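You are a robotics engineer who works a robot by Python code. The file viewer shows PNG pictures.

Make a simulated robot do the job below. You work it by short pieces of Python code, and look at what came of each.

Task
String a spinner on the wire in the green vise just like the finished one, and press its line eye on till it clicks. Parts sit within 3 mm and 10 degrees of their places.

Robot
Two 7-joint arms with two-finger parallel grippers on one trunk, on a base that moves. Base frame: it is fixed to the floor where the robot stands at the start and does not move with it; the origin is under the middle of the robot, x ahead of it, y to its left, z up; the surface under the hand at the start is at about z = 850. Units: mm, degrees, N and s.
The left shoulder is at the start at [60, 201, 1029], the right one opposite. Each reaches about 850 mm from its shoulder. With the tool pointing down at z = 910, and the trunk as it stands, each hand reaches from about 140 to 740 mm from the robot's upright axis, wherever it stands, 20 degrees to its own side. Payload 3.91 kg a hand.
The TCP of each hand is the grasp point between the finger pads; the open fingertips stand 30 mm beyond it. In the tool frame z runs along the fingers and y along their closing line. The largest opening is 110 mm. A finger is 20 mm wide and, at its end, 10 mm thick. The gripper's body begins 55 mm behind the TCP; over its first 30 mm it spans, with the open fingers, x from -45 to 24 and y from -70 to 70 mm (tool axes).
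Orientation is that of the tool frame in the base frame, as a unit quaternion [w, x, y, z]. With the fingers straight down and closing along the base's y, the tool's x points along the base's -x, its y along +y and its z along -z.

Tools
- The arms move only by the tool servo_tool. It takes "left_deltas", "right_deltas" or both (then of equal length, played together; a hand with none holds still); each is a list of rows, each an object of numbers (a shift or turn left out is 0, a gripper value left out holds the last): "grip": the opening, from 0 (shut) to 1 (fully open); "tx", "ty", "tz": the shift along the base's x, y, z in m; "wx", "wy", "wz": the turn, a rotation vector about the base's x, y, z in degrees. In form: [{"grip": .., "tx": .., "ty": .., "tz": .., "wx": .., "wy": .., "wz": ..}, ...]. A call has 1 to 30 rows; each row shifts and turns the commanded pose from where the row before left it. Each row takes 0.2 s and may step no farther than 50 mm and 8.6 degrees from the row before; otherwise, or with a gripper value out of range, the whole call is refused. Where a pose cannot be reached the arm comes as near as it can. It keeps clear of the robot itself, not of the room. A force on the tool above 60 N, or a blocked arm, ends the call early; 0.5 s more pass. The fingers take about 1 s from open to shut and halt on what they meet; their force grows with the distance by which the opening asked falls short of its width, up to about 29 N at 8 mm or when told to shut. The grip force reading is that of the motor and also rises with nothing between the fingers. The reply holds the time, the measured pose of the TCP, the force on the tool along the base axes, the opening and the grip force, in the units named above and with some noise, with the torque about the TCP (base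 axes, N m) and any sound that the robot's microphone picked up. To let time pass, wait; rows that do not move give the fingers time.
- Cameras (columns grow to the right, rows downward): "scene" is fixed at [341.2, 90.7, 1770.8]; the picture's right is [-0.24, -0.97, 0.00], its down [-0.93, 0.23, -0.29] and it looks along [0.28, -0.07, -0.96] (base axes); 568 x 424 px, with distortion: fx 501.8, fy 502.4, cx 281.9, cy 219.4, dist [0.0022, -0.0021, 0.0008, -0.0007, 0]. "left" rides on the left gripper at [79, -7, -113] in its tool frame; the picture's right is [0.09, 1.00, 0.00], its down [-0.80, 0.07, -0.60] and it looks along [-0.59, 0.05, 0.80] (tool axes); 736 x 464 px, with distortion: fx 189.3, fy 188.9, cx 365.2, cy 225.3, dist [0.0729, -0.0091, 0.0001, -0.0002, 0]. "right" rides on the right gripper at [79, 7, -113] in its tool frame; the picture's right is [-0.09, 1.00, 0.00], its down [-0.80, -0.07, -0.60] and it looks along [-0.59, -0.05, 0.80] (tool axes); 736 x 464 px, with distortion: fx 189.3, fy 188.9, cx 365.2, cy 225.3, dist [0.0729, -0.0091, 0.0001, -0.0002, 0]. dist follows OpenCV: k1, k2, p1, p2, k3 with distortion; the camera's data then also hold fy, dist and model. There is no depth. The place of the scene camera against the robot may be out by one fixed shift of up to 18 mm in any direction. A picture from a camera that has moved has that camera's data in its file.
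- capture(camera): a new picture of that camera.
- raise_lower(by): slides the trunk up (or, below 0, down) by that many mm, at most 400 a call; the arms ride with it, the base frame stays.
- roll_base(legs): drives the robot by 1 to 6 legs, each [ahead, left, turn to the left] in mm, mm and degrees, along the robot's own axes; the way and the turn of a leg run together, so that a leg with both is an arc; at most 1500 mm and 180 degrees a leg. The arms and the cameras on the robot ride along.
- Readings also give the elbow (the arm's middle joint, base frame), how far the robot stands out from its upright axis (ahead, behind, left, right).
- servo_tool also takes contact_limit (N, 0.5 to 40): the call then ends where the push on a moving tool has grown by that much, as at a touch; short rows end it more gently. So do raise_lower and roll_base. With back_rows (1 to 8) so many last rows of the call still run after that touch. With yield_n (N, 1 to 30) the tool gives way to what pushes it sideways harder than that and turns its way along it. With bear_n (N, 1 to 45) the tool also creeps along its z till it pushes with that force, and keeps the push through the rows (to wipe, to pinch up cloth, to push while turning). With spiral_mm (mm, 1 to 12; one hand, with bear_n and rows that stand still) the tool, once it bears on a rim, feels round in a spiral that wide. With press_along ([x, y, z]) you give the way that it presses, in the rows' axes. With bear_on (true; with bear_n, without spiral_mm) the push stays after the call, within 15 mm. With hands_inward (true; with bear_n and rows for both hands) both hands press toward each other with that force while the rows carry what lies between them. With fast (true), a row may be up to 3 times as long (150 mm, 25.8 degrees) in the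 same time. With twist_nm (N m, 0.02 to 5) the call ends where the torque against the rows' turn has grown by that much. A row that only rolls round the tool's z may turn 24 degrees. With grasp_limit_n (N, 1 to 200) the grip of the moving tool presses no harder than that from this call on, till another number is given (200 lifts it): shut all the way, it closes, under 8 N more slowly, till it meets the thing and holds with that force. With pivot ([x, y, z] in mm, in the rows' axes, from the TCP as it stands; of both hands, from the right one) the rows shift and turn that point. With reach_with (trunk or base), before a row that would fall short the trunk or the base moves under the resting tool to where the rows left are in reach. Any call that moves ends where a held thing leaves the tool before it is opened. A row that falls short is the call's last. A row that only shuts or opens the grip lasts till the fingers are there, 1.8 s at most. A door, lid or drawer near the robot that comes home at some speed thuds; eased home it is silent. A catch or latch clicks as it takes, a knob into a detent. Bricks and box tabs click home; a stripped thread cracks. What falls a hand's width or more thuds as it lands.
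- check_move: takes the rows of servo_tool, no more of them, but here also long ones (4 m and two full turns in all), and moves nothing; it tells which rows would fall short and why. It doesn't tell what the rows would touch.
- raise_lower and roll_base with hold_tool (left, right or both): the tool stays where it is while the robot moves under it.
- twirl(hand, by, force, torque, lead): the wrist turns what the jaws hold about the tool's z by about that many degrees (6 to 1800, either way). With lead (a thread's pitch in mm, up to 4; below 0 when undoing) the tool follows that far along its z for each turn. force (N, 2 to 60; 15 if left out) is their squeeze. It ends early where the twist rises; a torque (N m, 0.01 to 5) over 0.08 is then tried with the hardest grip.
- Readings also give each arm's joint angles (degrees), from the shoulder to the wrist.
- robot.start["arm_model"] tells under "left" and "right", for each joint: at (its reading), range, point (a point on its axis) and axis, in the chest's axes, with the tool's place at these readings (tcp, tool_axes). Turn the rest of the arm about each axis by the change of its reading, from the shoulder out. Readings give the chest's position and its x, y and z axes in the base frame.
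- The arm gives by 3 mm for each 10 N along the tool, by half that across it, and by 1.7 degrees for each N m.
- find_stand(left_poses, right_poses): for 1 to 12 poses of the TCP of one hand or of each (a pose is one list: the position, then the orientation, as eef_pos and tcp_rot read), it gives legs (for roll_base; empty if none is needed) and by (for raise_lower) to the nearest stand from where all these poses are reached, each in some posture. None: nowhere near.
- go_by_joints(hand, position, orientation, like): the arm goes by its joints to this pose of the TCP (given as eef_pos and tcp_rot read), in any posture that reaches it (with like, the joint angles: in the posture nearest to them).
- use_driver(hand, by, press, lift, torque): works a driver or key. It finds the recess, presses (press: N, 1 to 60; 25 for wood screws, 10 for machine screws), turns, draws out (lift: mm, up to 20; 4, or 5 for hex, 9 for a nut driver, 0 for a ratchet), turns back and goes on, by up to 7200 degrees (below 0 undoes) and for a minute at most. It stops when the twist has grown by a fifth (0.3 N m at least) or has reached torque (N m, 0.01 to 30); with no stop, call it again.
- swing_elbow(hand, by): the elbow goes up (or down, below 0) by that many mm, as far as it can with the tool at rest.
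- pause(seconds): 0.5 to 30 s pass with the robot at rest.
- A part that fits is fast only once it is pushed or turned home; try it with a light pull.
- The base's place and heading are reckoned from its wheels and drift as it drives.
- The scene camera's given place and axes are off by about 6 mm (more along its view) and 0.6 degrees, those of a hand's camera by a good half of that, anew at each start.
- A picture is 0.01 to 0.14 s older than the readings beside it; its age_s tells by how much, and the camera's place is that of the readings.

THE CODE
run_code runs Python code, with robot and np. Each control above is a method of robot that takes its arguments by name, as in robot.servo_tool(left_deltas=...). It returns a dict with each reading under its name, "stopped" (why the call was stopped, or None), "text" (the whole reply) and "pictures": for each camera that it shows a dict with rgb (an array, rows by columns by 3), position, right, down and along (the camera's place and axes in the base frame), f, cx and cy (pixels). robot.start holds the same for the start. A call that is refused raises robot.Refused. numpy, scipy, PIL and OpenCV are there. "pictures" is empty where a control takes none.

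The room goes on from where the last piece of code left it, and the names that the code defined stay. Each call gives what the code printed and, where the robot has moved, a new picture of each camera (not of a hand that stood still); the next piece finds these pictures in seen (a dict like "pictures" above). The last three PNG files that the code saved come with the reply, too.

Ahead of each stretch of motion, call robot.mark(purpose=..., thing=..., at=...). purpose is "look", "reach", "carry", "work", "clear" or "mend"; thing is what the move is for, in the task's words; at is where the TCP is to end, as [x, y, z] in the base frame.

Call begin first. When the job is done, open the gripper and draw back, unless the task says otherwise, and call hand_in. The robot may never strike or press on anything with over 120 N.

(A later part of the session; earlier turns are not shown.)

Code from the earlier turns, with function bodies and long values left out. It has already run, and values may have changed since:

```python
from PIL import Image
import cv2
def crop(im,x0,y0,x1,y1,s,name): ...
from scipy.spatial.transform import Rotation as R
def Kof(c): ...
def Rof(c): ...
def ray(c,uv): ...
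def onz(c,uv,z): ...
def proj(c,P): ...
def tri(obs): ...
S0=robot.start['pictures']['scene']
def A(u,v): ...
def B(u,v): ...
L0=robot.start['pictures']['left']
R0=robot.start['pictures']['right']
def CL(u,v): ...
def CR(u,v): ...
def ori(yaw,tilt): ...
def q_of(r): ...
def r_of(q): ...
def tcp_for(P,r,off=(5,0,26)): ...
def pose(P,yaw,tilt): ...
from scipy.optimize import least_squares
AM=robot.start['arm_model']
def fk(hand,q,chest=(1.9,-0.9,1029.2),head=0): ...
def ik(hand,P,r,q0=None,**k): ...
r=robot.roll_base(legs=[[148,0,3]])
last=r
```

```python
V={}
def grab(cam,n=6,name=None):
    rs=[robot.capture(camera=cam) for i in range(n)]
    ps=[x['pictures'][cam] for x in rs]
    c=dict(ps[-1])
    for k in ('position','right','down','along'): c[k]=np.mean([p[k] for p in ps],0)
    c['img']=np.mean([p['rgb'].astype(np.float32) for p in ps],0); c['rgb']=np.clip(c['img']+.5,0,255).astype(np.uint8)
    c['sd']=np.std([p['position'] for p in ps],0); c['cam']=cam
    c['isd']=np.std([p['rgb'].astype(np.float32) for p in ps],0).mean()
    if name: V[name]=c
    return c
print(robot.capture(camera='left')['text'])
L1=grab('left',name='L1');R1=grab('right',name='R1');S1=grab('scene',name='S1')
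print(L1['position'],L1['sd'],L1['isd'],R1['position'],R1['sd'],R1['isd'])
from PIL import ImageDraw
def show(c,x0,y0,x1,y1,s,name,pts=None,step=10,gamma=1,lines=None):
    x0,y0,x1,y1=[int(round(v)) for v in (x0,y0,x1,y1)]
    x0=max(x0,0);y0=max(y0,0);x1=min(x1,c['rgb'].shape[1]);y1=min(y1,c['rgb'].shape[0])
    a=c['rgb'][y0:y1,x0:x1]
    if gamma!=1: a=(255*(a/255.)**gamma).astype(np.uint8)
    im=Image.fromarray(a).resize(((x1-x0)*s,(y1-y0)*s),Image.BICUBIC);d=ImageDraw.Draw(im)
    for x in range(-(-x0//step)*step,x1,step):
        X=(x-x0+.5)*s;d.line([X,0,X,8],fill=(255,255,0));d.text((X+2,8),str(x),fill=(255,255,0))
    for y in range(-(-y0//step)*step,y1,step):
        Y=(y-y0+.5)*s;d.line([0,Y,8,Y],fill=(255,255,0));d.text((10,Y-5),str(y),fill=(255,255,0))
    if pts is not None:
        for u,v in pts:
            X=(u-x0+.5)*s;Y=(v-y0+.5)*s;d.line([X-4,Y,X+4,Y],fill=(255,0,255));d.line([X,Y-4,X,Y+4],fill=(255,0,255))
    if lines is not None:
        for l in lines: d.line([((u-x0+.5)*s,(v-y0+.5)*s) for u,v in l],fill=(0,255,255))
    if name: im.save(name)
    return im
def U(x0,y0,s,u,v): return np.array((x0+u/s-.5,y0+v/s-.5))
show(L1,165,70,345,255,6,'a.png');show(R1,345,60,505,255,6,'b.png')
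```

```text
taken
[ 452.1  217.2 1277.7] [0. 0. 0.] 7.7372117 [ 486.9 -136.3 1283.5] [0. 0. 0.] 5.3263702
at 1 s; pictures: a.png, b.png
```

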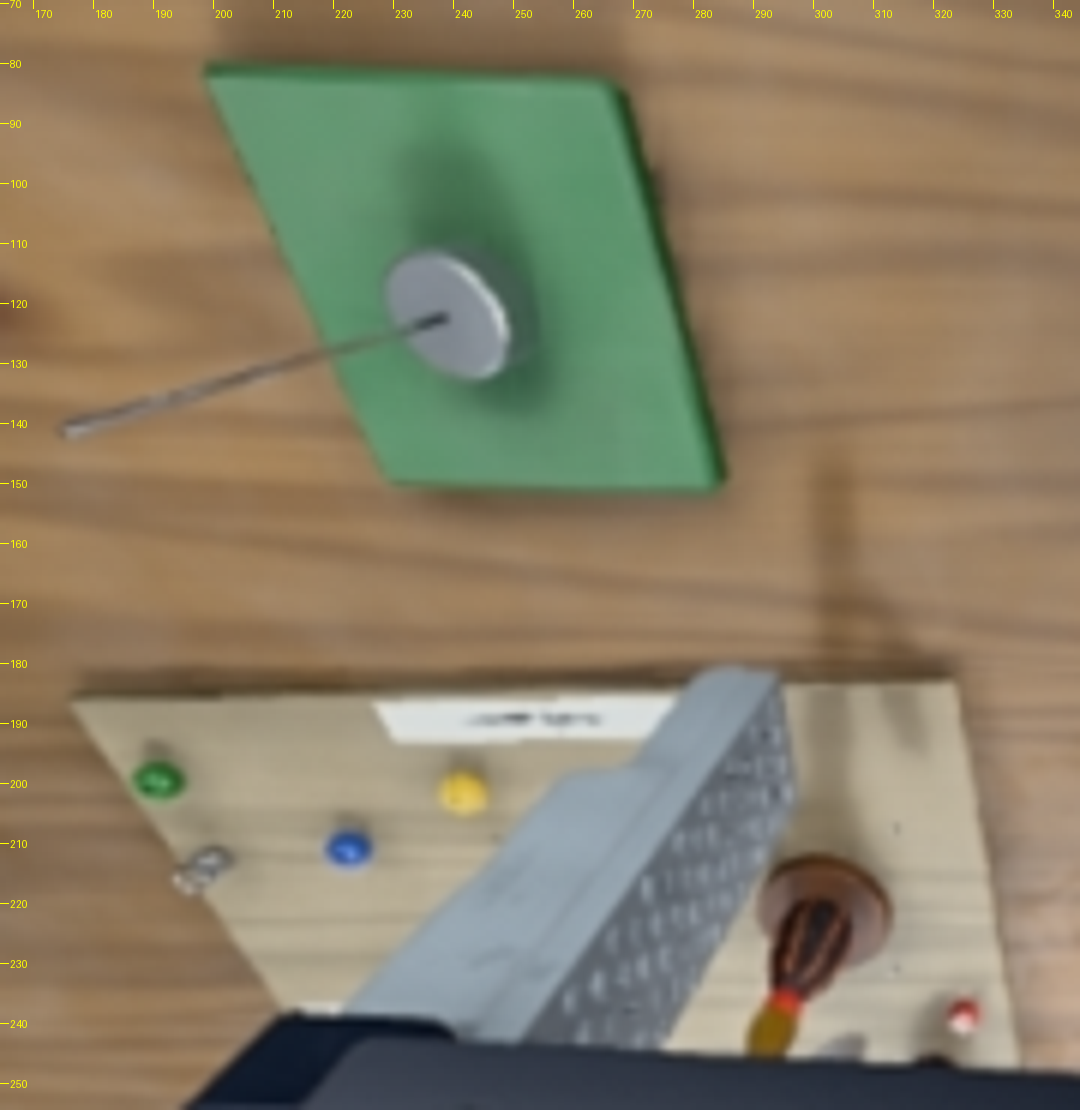

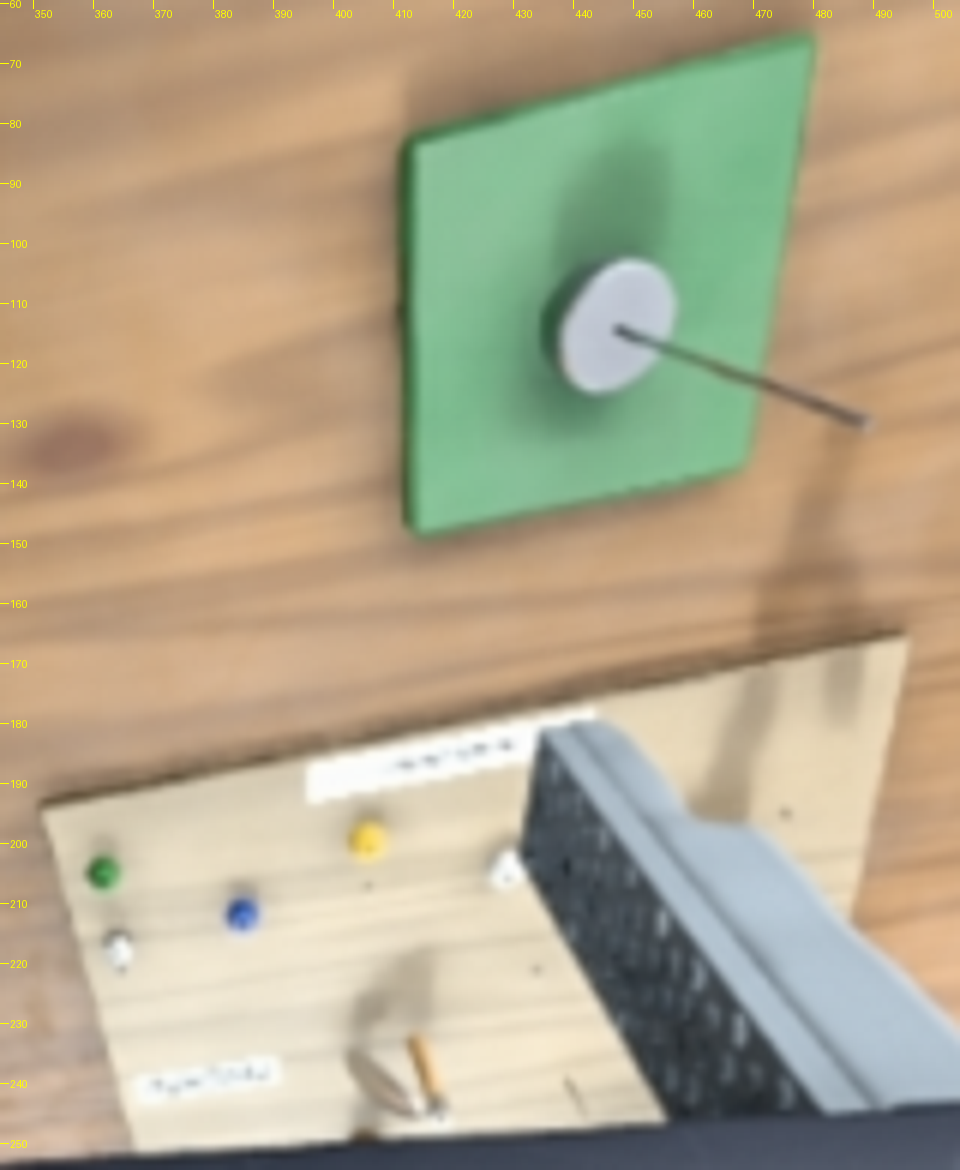

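```python
a=lambda u,v:U(165,70,6,u,v);b=lambda u,v:U(345,60,6,u,v)
for n,p,q,s in [('wbase',a(447,317),b(616,328),B(413,385)),('wtip',a(64,432),b(868,425),B(442,207)),('green',a(160,780),b(103,873),A(1130,584)),('blue',a(348,850),b(242,914),A(940,562)),('yellow',a(463,793),b(367,840),A(821,688)),('eye',a(203,870),b(119,950),A(1083,485)),('c3',a(72,704),b(42,811),A(1218,650)),('c4',a(955,682),b(908,637),A(312,1028))]:
    P,e=tri([(L1,p),(R1,q)]);print(n,P,e,P-onz(S0,s,P[2]))
print(robot.check_move(left_deltas=[dict(tx=0.1)]))
```

```text
wbase [541.74   6.14 890.59] [array([-0.31, -1.16]), array([-0.07,  1.16])] [-2.1  11.37  0.  ]
wtip [ 541.81    7.4  1031.35] [array([-0.44, -1.26]), array([-0.14,  1.25])] [-2.27 11.72  0.  ]
green [ 732.98 -154.47  867.11] [array([-0.08, -0.76]), array([0.1 , 0.69])] [0.56 7.76 0.  ]
blue [755.8  -95.21 867.93] [array([-0.04, -0.88]), array([0.11, 0.83])] [0.89 8.19 0.  ]
yellow [721.67 -44.59 867.54] [array([-0.06, -0.85]), array([0.09, 0.82])] [0.7  9.18 0.  ]
eye [ 769.91 -149.07  872.63] [array([-0.04, -1.05]), array([0.13, 0.96])] [1.6  6.77 0.  ]
c3 [ 707.22 -178.51  860.03] [array([-0.19, -1.05]), array([0.14, 0.93])] [1.71 7.07 0.  ]
c4 [650.49 146.01 857.73] [array([-0.01, -0.42]), array([-0.01,  0.46])] [-0.42 14.14  0.  ]
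{'stopped': None, 'text': 'every row is in reach', 'every row is in reach': '', 'pictures': {}}
at 1 s; pictures: scene
```

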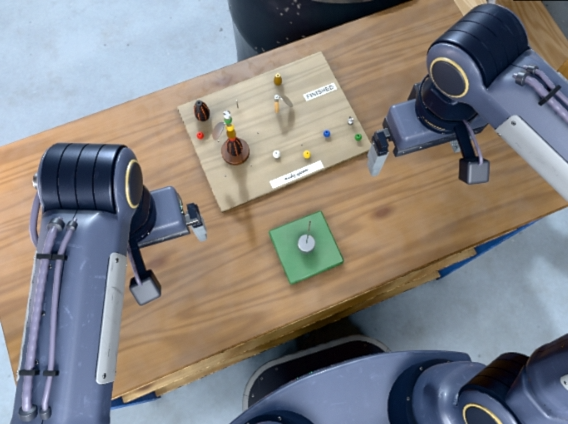

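```python
from scipy.interpolate import CubicSpline, PchipInterpolator
from scipy.spatial.transform import Slerp
def cur(h): return np.array(last[h+'_eef_pos'],float), r_of(last[h+'_tcp_rot'])
def plan(h,wps,grip=None,v=30,w=6.5,nmin=2,gfrac=(0,0.7),start=None):
    """smooth rows through waypoints [(pos,rot),..]; v,w: top step per row"""
    p0,r0=cur(h) if start is None else start
    ps=np.array([p0]+[np.array(p,float) for p,_ in wps]);rs=R.concatenate([r0]+[r for _,r in wps])
    seg=[max(np.linalg.norm(ps[i+1]-ps[i])/v,np.degrees((rs[i+1]*rs[i].inv()).magnitude())/w,1e-3) for i in range(len(wps))]
    s=np.r_[0,np.cumsum(seg)];f=PchipInterpolator(s,ps);sl=Slerp(s,rs)
    n=int(min(30,max(nmin,np.ceil(s[-1]+2))))
    k=np.arange(n);wt=np.minimum(np.minimum((k+1)/3,(n-k)/3),1);u=np.r_[0,np.cumsum(wt)];u=np.clip(u/u[-1]*s[-1],0,s[-1])
    P=f(u);Q=sl(u);rows=[];g0=last[h+'_finger_gap']/110
    for i in range(n):
        d=(P[i+1]-P[i])/1000;o=(Q[i+1]*Q[i].inv()).as_rotvec(degrees=True)
        row=dict(tx=d[0],ty=d[1],tz=d[2],wx=o[0],wy=o[1],wz=o[2])
        if grip is not None and (i+1)/n>gfrac[0]: row['grip']=float(np.clip(grip/110,0,1))
        rows.append({k:float(x) for k,x in row.items()})
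    return rows
def rep(h,r=None):
    r=r or last;p=np.array(r[h+'_eef_pos']);M=r_of(r[h+'_tcp_rot']).as_matrix()
    print(h,'t',r['time_s'],'p',p,'yaw %.2f tilt %.2f roll %.2f'%(np.degrees(np.arctan2(-M[0,1],M[1,1])),np.degrees(np.arctan2(-M[2,0],-M[2,2])),np.degrees(np.arcsin(M[2,1]))),'F',r[h+'_ft_force'],'gap',r[h+'_finger_gap'],'gf',r[h+'_gripper_force'],'q',np.round(r[h+'_joint angles']),'chest',r['chest position'],'stop',r['stopped'])
    ex=[l for l in r['text'].split('\n') if l.split(':')[0] not in robot.start]
    if ex: print('   ',ex)
def run(h,rows,**k):
    global last
    last=robot.servo_tool(**{h+'_deltas':rows},**k);rep(h);return last
def chk(h,rows): t=robot.check_move(**{h+'_deltas':rows})['text'];print(t);return t.startswith('every row')
def mark(p,t,at): robot.mark(purpose=p,thing=t,at=[round(float(x),1) for x in at])
r1=ori(-22,32);p1=tcp_for((822,187,978),r1)
r2=ori(-65,30);p2=tcp_for((854,139,872),r2)
chk('left',plan('left',[(p1,r1),(p2,r2)]))
rows=plan('left',[((700,235,1085),ori(-8,22)),(p1,r1)],grip=50,v=40)
if chk('left',rows):
    mark('reach','skirt',p1);run('left',rows);print(p1)
    L2=grab('left',name='L2')
    print(proj(L2,[(762,93,860),(762,93,1050),(854,139,875)]))
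    show(L2,110,70,400,300,4,'a.png',step=20)
```

```text
every row is in reach
every row is in reach
left t 4.7 p [ 813.2  189.  1003.6] yaw -21.88 tilt 31.77 roll 0.23 F [-0.2, 0.8, -1.1] gap 50.1 gf 0.0 q [ -3.  42.   6.  69. -18.  42. -13.] chest [149.6, 3.6, 1028.5] stop None
    ["left joints allow a turn about the tool's z of: [180.0, -220.0]"]
[ 813.16  190.57 1002.7 ]
[[245.8   53.61]
 [146.12 281.56]
 [339.39 141.01]]
at 5 s; pictures: scene, left, a.png
```

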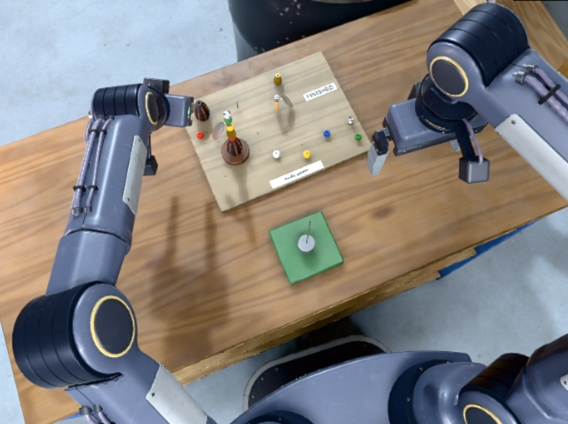

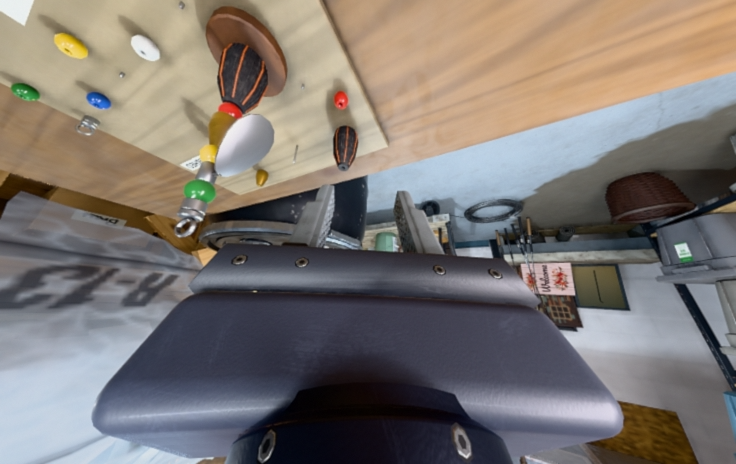

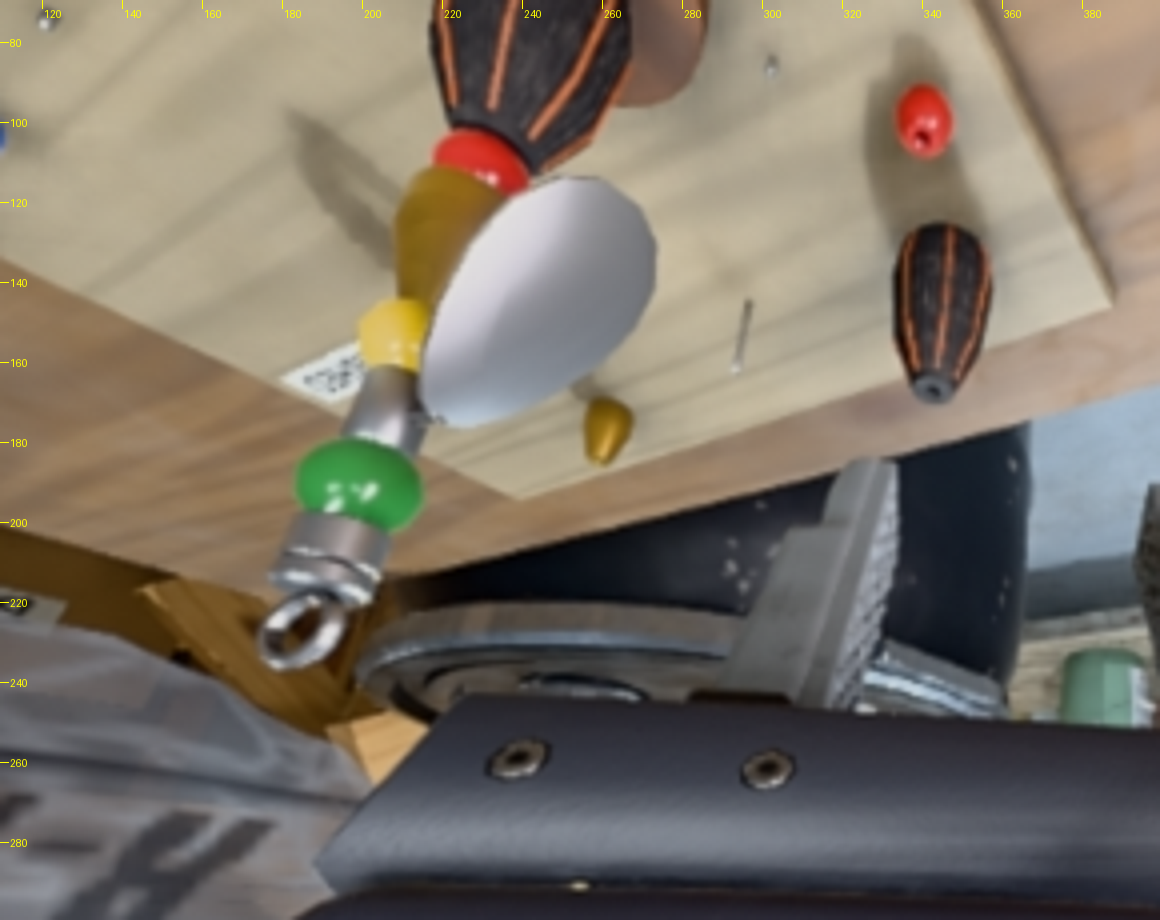

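```python
def basis(c,P,vertical=True):
    d=np.array(P,float)-c['position'];d/=np.linalg.norm(d)
    e=np.cross(d,[0,0,1.]);e/=np.linalg.norm(e)
    return e,(np.array([0,0,1.]) if vertical else np.cross(e,d)),d
def warp(c,P,w,lo,hi,s,vertical=True):
    e,u,d=basis(c,P,vertical)
    xs=(np.arange(int(2*w*s))+.5)/s-w;ys=hi-(np.arange(int((hi-lo)*s))+.5)/s
    X,Y=np.meshgrid(xs,ys);Q=np.array(P,float)+X[...,None]*e+Y[...,None]*u
    q=(Q-c['position'])@Rof(c);x=q[...,0]/q[...,2];y=q[...,1]/q[...,2];k1,k2,pa,pb,_=c['dist'];r2=x*x+y*y;f=1+k1*r2+k2*r2*r2
    mx=c['f']*(x*f+2*pa*x*y+pb*(r2+2*x*x))+c['cx'];my=c['fy']*(y*f+pa*(r2+2*y*y)+2*pb*x*y)+c['cy']
    return cv2.remap(c.get('img',c['rgb']).astype(np.float32),mx.astype(np.float32),my.astype(np.float32),cv2.INTER_CUBIC),xs,ys
def rect(c,P,w,lo,hi,s,name=None,vertical=True,step=5,gamma=1,lines=(),pts=()):
    a,xs,ys=warp(c,P,w,lo,hi,s,vertical);a=255*(np.clip(a,0,255)/255)**gamma
    im=Image.fromarray(a.astype(np.uint8));d=ImageDraw.Draw(im)
    for x in np.arange(-(w//step)*step,w+.1,step):
        X=(x+w)*s;d.line([X,0,X,8],fill=(255,255,0));d.text((X+2,8),'%g'%x,fill=(255,255,0));d.line([X,im.height-8,X,im.height],fill=(255,255,0))
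    for y in np.arange(-(-lo//step)*step,hi+.1,step):
        Y=(hi-y)*s;d.line([0,Y,8,Y],fill=(255,255,0));d.text((10,Y-5),'%g'%(round(y+(P[2] if vertical else 0),1)),fill=(255,255,0))
    e,u,dd=basis(c,P,vertical);n=np.cross(e,u)
    def to(Q):
        v=np.array(Q,float)-c['position'];Z=c['position']+v*((np.array(P)-c['position'])@n)/(v@n)-P;return ((Z@e+w)*s,(hi-Z@u)*s)
    for l in lines: d.line([to(Q) for Q in l],fill=(0,255,255))
    for Q in pts:
        X,Y=to(Q);d.line([X-5,Y,X+5,Y],fill=(255,0,255));d.line([X,Y-5,X,Y+5],fill=(255,0,255))
    if name: im.save(name)
    return im
def rpx(c,P,x,y,vertical=True):
    e,u,d=basis(c,P,vertical);return proj(c,np.array(P,float)+x*e+y*u)[0]
def side(ims,name):
    o=Image.new('RGB',(sum(i.width+4 for i in ims),max(i.height for i in ims)));x=0
    for i in ims:o.paste(i,(x,0));x+=i.width+4
    o.save(name)
Sx=dict(S0);Sx['position']=S0['position']+np.array([0,12,0])
c=lambda u,v:U(110,70,4,u,v)
print('red',tri([(L2,c(924,120)),(Sx,A(181,573)),(L1,a(963,1015))]))
print('skirt top',tri([(L2,c(934,389)),(Sx,A(175,377))]))
print('fin green',tri([(L2,c(360,484)),(Sx,A(348,483))]))
print('brass top',tri([(L2,c(600,461)),(Sx,A(647,211))]))
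print('pin',tri([(L2,c(737,370)),(Sx,A(399,361))]),tri([(L2,c(749,300)),(Sx,A(408,408))]))
rect(L2,(763,93,950),60,-110,110,5,'a.png',step=10)
side([rect(L2,(852,140,880),30,-35,45,10),rect(L2,(812,153,867),20,-20,20,12,vertical=False)],'b.png')
show(L2,0,0,220,160,6,'c.png')
```

```text
red (array([817.42, 153.6 , 861.73]), [array([-2.23,  1.5 ]), array([-0.67, -0.99]), array([ 0.74, -0.95])])
skirt top (array([864.14, 139.93, 903.5 ]), [array([-1.44, -1.33]), array([-0.9 , -0.82])])
fin green (array([764.5 ,  93.86, 993.05]), [array([-2.46, -2.1 ]), array([-0.43, -0.85])])
brass top (array([899.39, -27.04, 881.74]), [array([-0.58, -0.57]), array([-0.3, -0.5])])
pin (array([863.4 ,  66.64, 883.  ]), [array([-0.65, -0.75]), array([-0.33, -0.51])]) (array([862.65,  66.28, 853.11]), [array([-0.6, -0.8]), array([-0.29, -0.52])])
at 5 s; pictures: a.png, b.png, c.png
```

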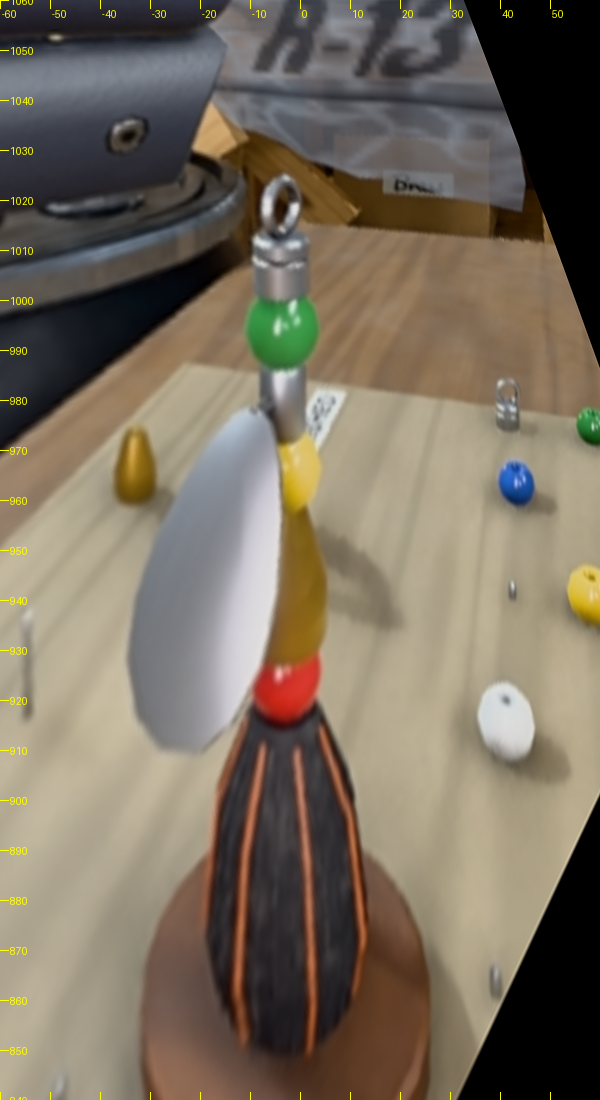

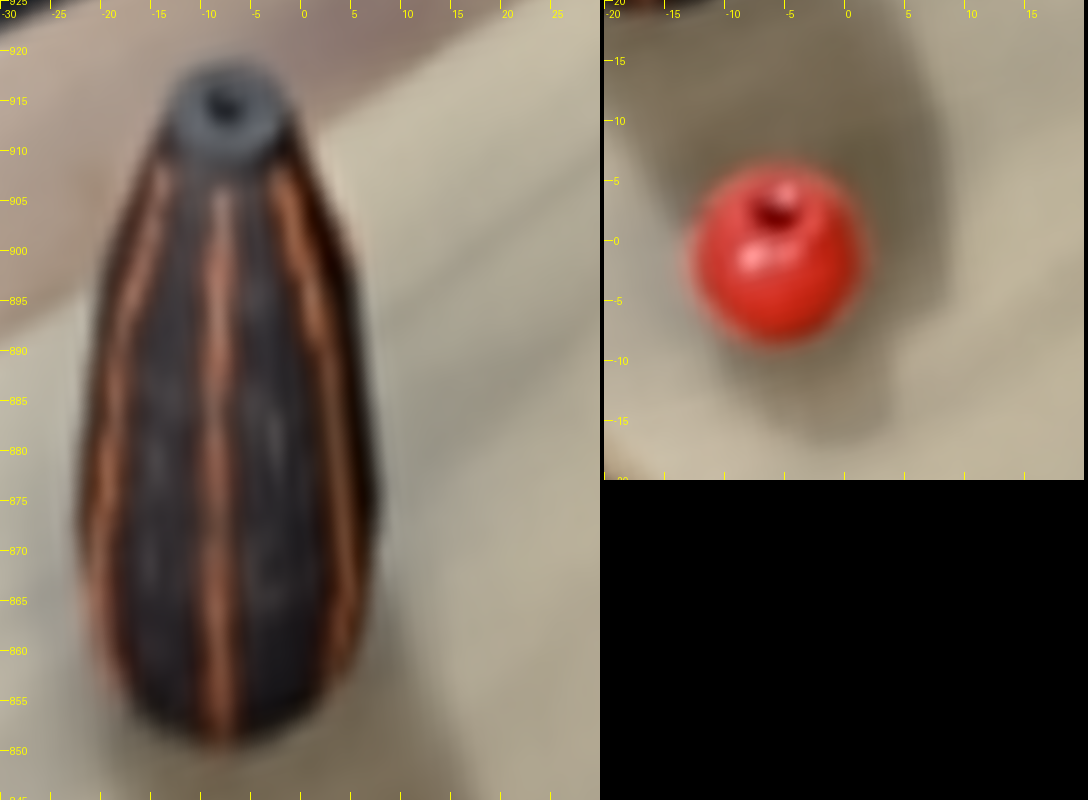

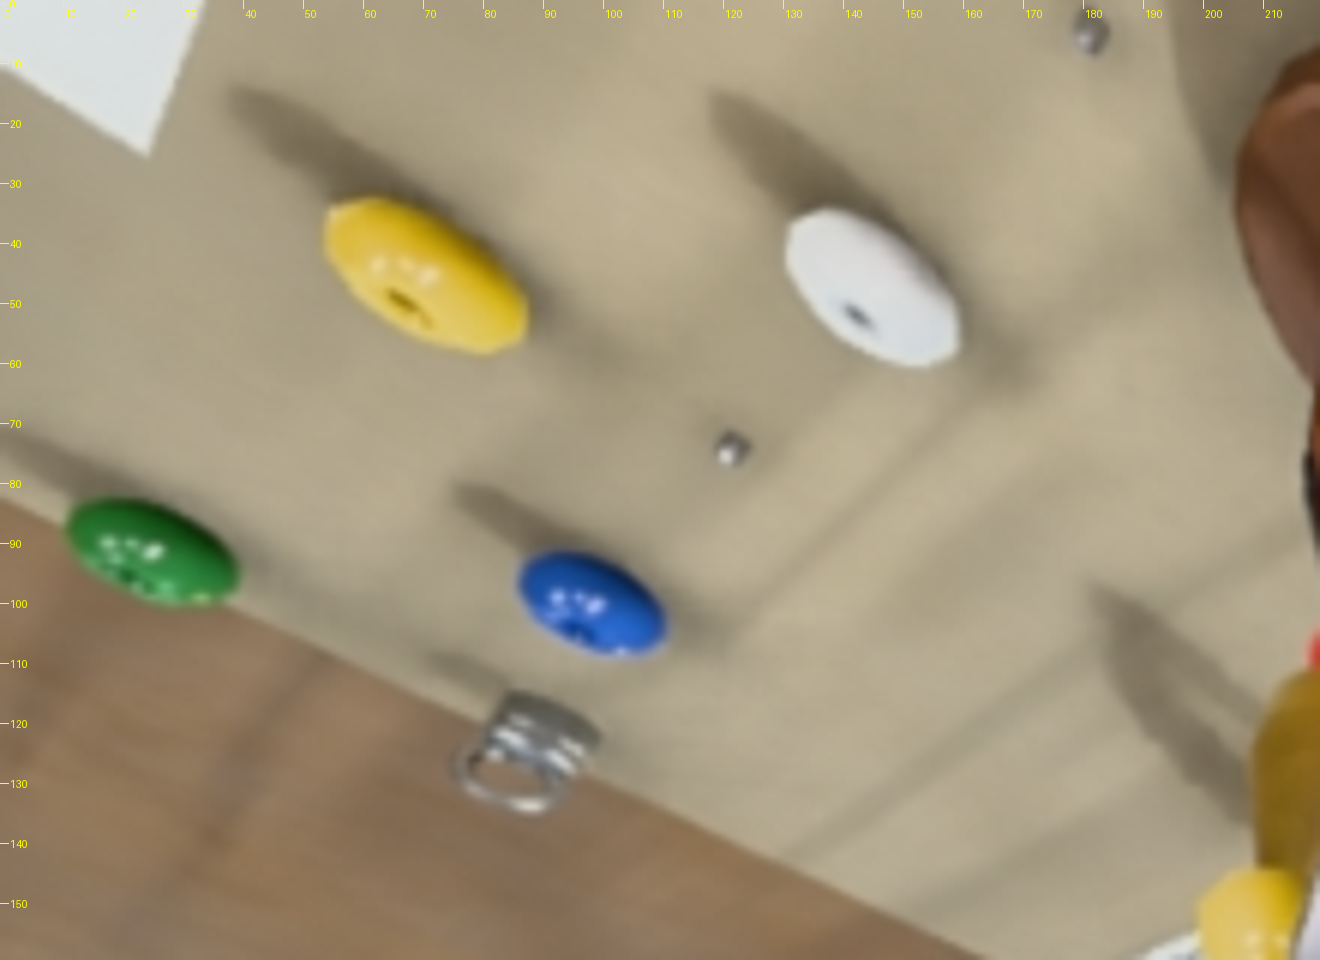

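```python
def toolcam(c,p,r):
    t=dict(c);Mi=r.inv()
    t['position']=Mi.apply(c['position']-p)
    for k in('right','down','along'): t[k]=Mi.apply(c[k])
    return t
T2=toolcam(L2,*cur('left'));print(T2['position'],np.round(Rof(T2).T,4).tolist())
T0=toolcam(L0,np.array(robot.start['left_eef_pos']),r_of(robot.start['left_tcp_rot']));print(T0['position'],np.round(Rof(T0).T,4).tolist())
TR0=toolcam(R0,np.array(robot.start['right_eef_pos']),r_of(robot.start['right_tcp_rot']));print(TR0['position'],np.round(Rof(TR0).T,4).tolist())
T1=toolcam(L1,np.array(r['left_eef_pos']),r_of(r['left_tcp_rot']));print(T1['position'],np.round(Rof(T1).T,4).tolist())
TR1=toolcam(R1,np.array(r['right_eef_pos']),r_of(r['right_tcp_rot']));print(TR1['position'],np.round(Rof(TR1).T,4).tolist())
def fl(T,g): return [proj(T,[(10,s*g/2,-30),(10,s*g/2,30),(-10,s*g/2,30),(-10,s*g/2,-30)]) for s in(-1,1)]
def fp(T,g): return np.vstack([l[1:3] for l in fl(T,g)])
side([show(L1,255,170,305,240,12,None,pts=fp(T1,110)),show(L1,420,180,470,250,12,None,pts=fp(T1,110))],'a.png')
side([show(L2,295,175,345,245,12,None,pts=fp(T2,50)),show(L2,385,180,435,250,12,None,pts=fp(T2,50))],'b.png')
side([show(R1,255,180,305,250,12,None,pts=fp(TR1,110)),show(R1,420,170,470,240,12,None,pts=fp(TR1,110))],'c.png')
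```

```text
[  79.07   -5.15 -111.79] [[0.0892, 0.996, 0.0006], [-0.8005, 0.0721, -0.5949], [-0.5926, 0.0526, 0.8038]]
[  79.23   -6.3  -113.04] [[0.0899, 0.996, 0.0008], [-0.8008, 0.0728, -0.5945], [-0.5921, 0.0528, 0.8041]]
[  78.01    6.74 -111.6 ] [[-0.0854, 0.9963, 0.0004], [-0.8013, -0.0684, -0.5944], [-0.5922, -0.0511, 0.8042]]
[  78.6    -7.16 -113.34] [[0.0894, 0.996, -0.0023], [-0.8009, 0.0706, -0.5946], [-0.592, 0.055, 0.804]]
[  79.8     6.63 -111.14] [[-0.086, 0.9963, -0.0], [-0.7991, -0.069, -0.5972], [-0.595, -0.0514, 0.8021]]
at 5 s; pictures: a.png, b.png, c.png
```

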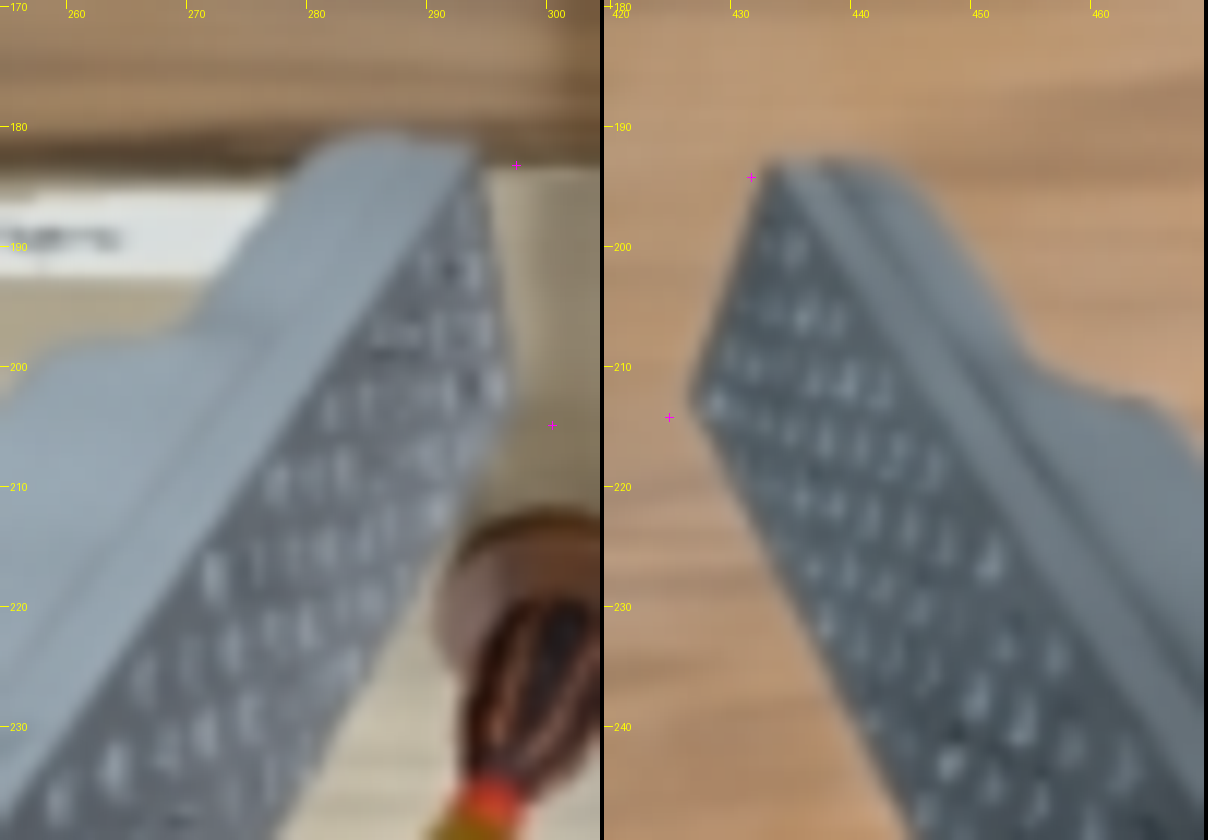

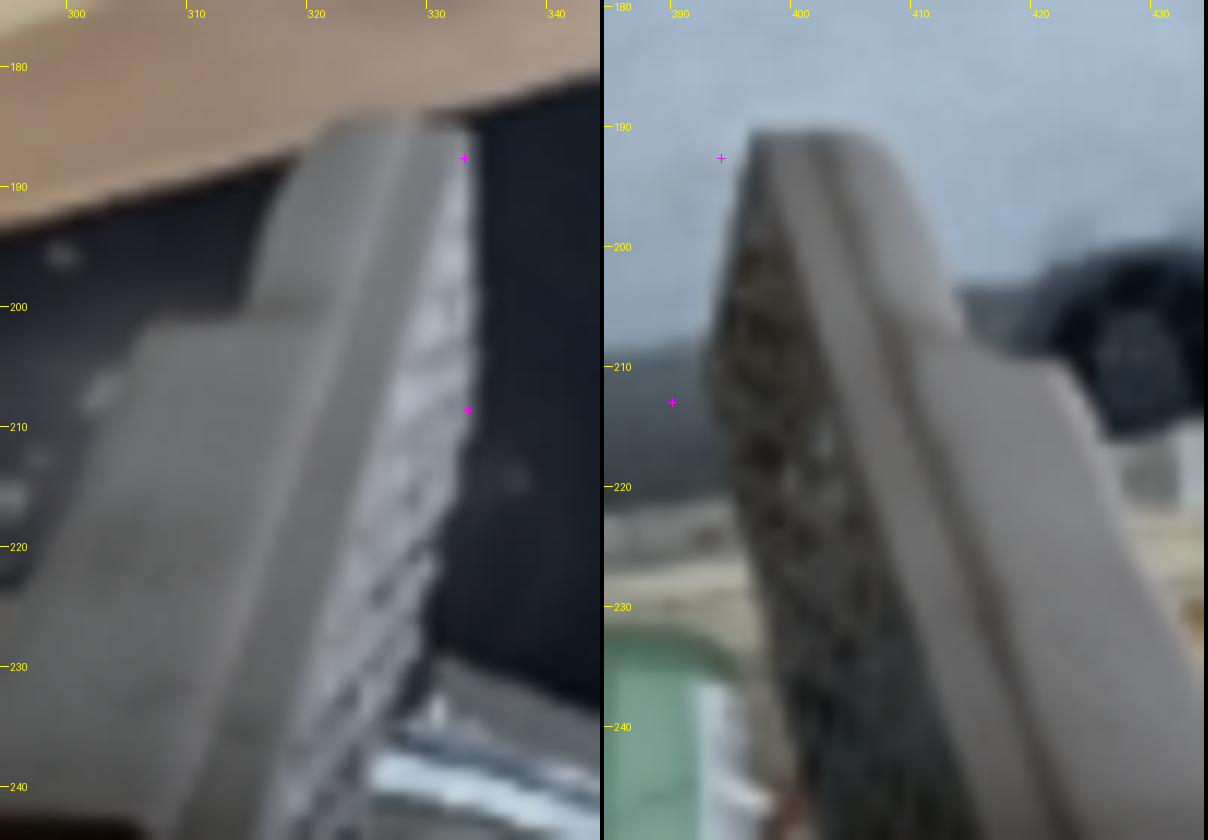

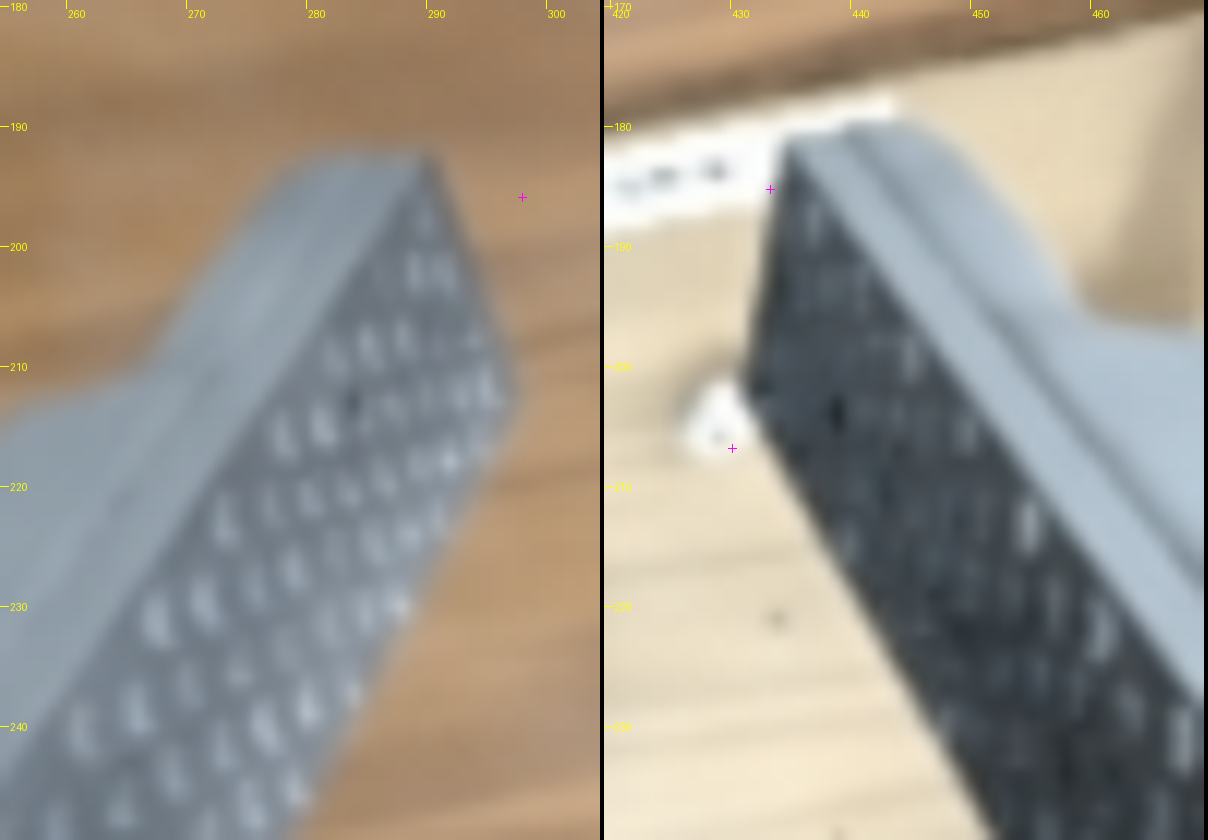

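```python
from scipy.ndimage import map_coordinates, gaussian_filter
def circ(c,P,r0=7.2,s=10,it=3,arcs=None,fixr=False,win=(3,1.6,1.2),draw=False,chroma=True):
    """fit a circle to a bead's outline; returns pixel of its middle, radius (mm at P's distance), rms"""
    W=r0+8;im,xs,ys=warp(c,P,W,-W,W,s,False)
    f=np.clip(im,0,255)
    if chroma:
        lab=cv2.cvtColor(f/255,cv2.COLOR_RGB2YCrCb)*255;f=lab*np.array([0.45,1,1],np.float32)
    cx=cy=0;rr=r0
    ang=np.radians(np.arange(0,360,5.) if arcs is None else np.concatenate([np.arange(a,b,3.) for a,b in arcs]))
    for k in range(it):
        t=np.arange(-win[k],win[k],0.05);E=[];G=[]
        for a_ in ang:
            x=cx+(rr+t)*np.cos(a_);y=cy+(rr+t)*np.sin(a_)
            pr=np.array([map_coordinates(f[...,j],[(W-y)*s-.5,(x+W)*s-.5],order=1) for j in range(3)])
            g=np.linalg.norm(gaussian_filter(np.gradient(pr,axis=1),(0,4),mode='nearest'),axis=0);i=g.argmax()
            wv=np.clip(g-0.7*g[i],0,None)*(np.abs(t-t[i])<1);E.append(((x*wv).sum()/wv.sum(),(y*wv).sum()/wv.sum()));G.append(g[i])
        E=np.array(E)
        so=least_squares(lambda p:np.r_[np.hypot(E[:,0]-p[0],E[:,1]-p[1])-(r0 if fixr else p[2]),1e-3*(p[2]-r0)],[cx,cy,rr],loss='cauchy',f_scale=0.2);cx,cy,rr=so.x
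    out=dict(uv=rpx(c,P,cx,cy,False),r=rr,xy=np.array((cx,cy)),rms=np.median(np.abs(so.fun)),ang=rr/np.linalg.norm(np.array(P)-c['position']))
    if draw:
        I=Image.fromarray(np.clip(im,0,255).astype(np.uint8));d=ImageDraw.Draw(I)
        d.ellipse([(cx-rr+W)*s,(W-cy-rr)*s,(cx+rr+W)*s,(W-cy+rr)*s],outline=(0,255,255))
        for x,y in E:d.point([(x+W)*s,(W-y)*s],fill=(255,0,255))
        out['im']=I
    return out
def atpx(c,uv,P):
    o,d=ray(c,uv);return o+d*np.linalg.norm(np.array(P)-o)
cc=lambda u,v:U(0,0,6,u,v)
P0=dict(green=(733,-154,867),blue=(756,-95,867),yellow=(722,-45,867),white=(737,14,867),red=(815,153,866),fgreen=(764,94,993))
init={'L1':dict(green=a(160,780),blue=a(348,850),yellow=a(463,793)),'R1':dict(green=b(103,873),blue=b(242,914),yellow=b(367,840)),
'L2':dict(green=cc(152,552),blue=cc(592,603),yellow=cc(426,275),white=cc(872,287),red=c(924,120),fgreen=c(360,484)),
'S1':dict(green=A(1130,584),blue=A(940,562),yellow=A(821,688),white=A(638,686),red=A(181,573))}
OBS=[];ims=[]
for v,d in init.items():
    for n,uv in d.items():
        o=circ(V[v],atpx(V[v],uv,P0[n]),draw=True,s=6,win=(3,2.5,2.5));OBS.append((v,n,o['uv'],0.25));ims.append(o['im']);print(v,n,o['uv'],o['xy'],round(o['r'],2),round(o['rms'],2))
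side(ims[:6],'a.png');side(ims[6:12],'b.png')
side([show(L2,375,130,400,155,14,None,step=5),show(L2,228,180,253,205,14,None,step=5),show(L2,290,75,315,100,14,None,step=5)],'c.png')
```

```text
L1 green [191.08 199.64] [-0.13  0.34] 6.79 0.15
L1 blue [222.58 211.22] [-0.2  -0.01] 6.74 0.29
L1 yellow [241.77 201.99] [-0.63  0.46] 7.31 0.29
R1 green [361.6  204.95] [ 0.18 -0.12] 6.48 0.34
R1 blue [384.89 212.03] [-0.07  0.54] 5.95 0.33
R1 yellow [406.09 199.5 ] [-0.96  0.38] 6.19 0.71
L2 green [25.39 91.36] [-0.15 -0.38] 7.19 0.18
L2 blue [ 98.57 100.09] [-0.21 -0.12] 7.2 0.2
L2 yellow [70.87 45.94] [-0.27  0.24] 7.45 0.1
L2 white [145.34  48.1 ] [-0.37  0.25] 7.54 0.13
L2 red [340.62 100.13] [-0.2   0.49] 7.17 0.14
L2 fgreen [200.24 191.1 ] [-0.41  0.22] 7.29 0.18
S1 green [357.86 136.74] [-0.21  0.3 ] 6.71 0.37
S1 blue [326.22 133.21] [-0.07  0.07] 6.33 0.29
S1 yellow [306.24 154.01] [-0.4   0.43] 6.68 0.5
S1 white [276.06 153.66] [0.29 0.49] 7.33 0.2
S1 red [199.79 135.25] [-0.03 -0.33] 6.4 0.42
at 5 s; pictures: a.png, b.png, c.png
```

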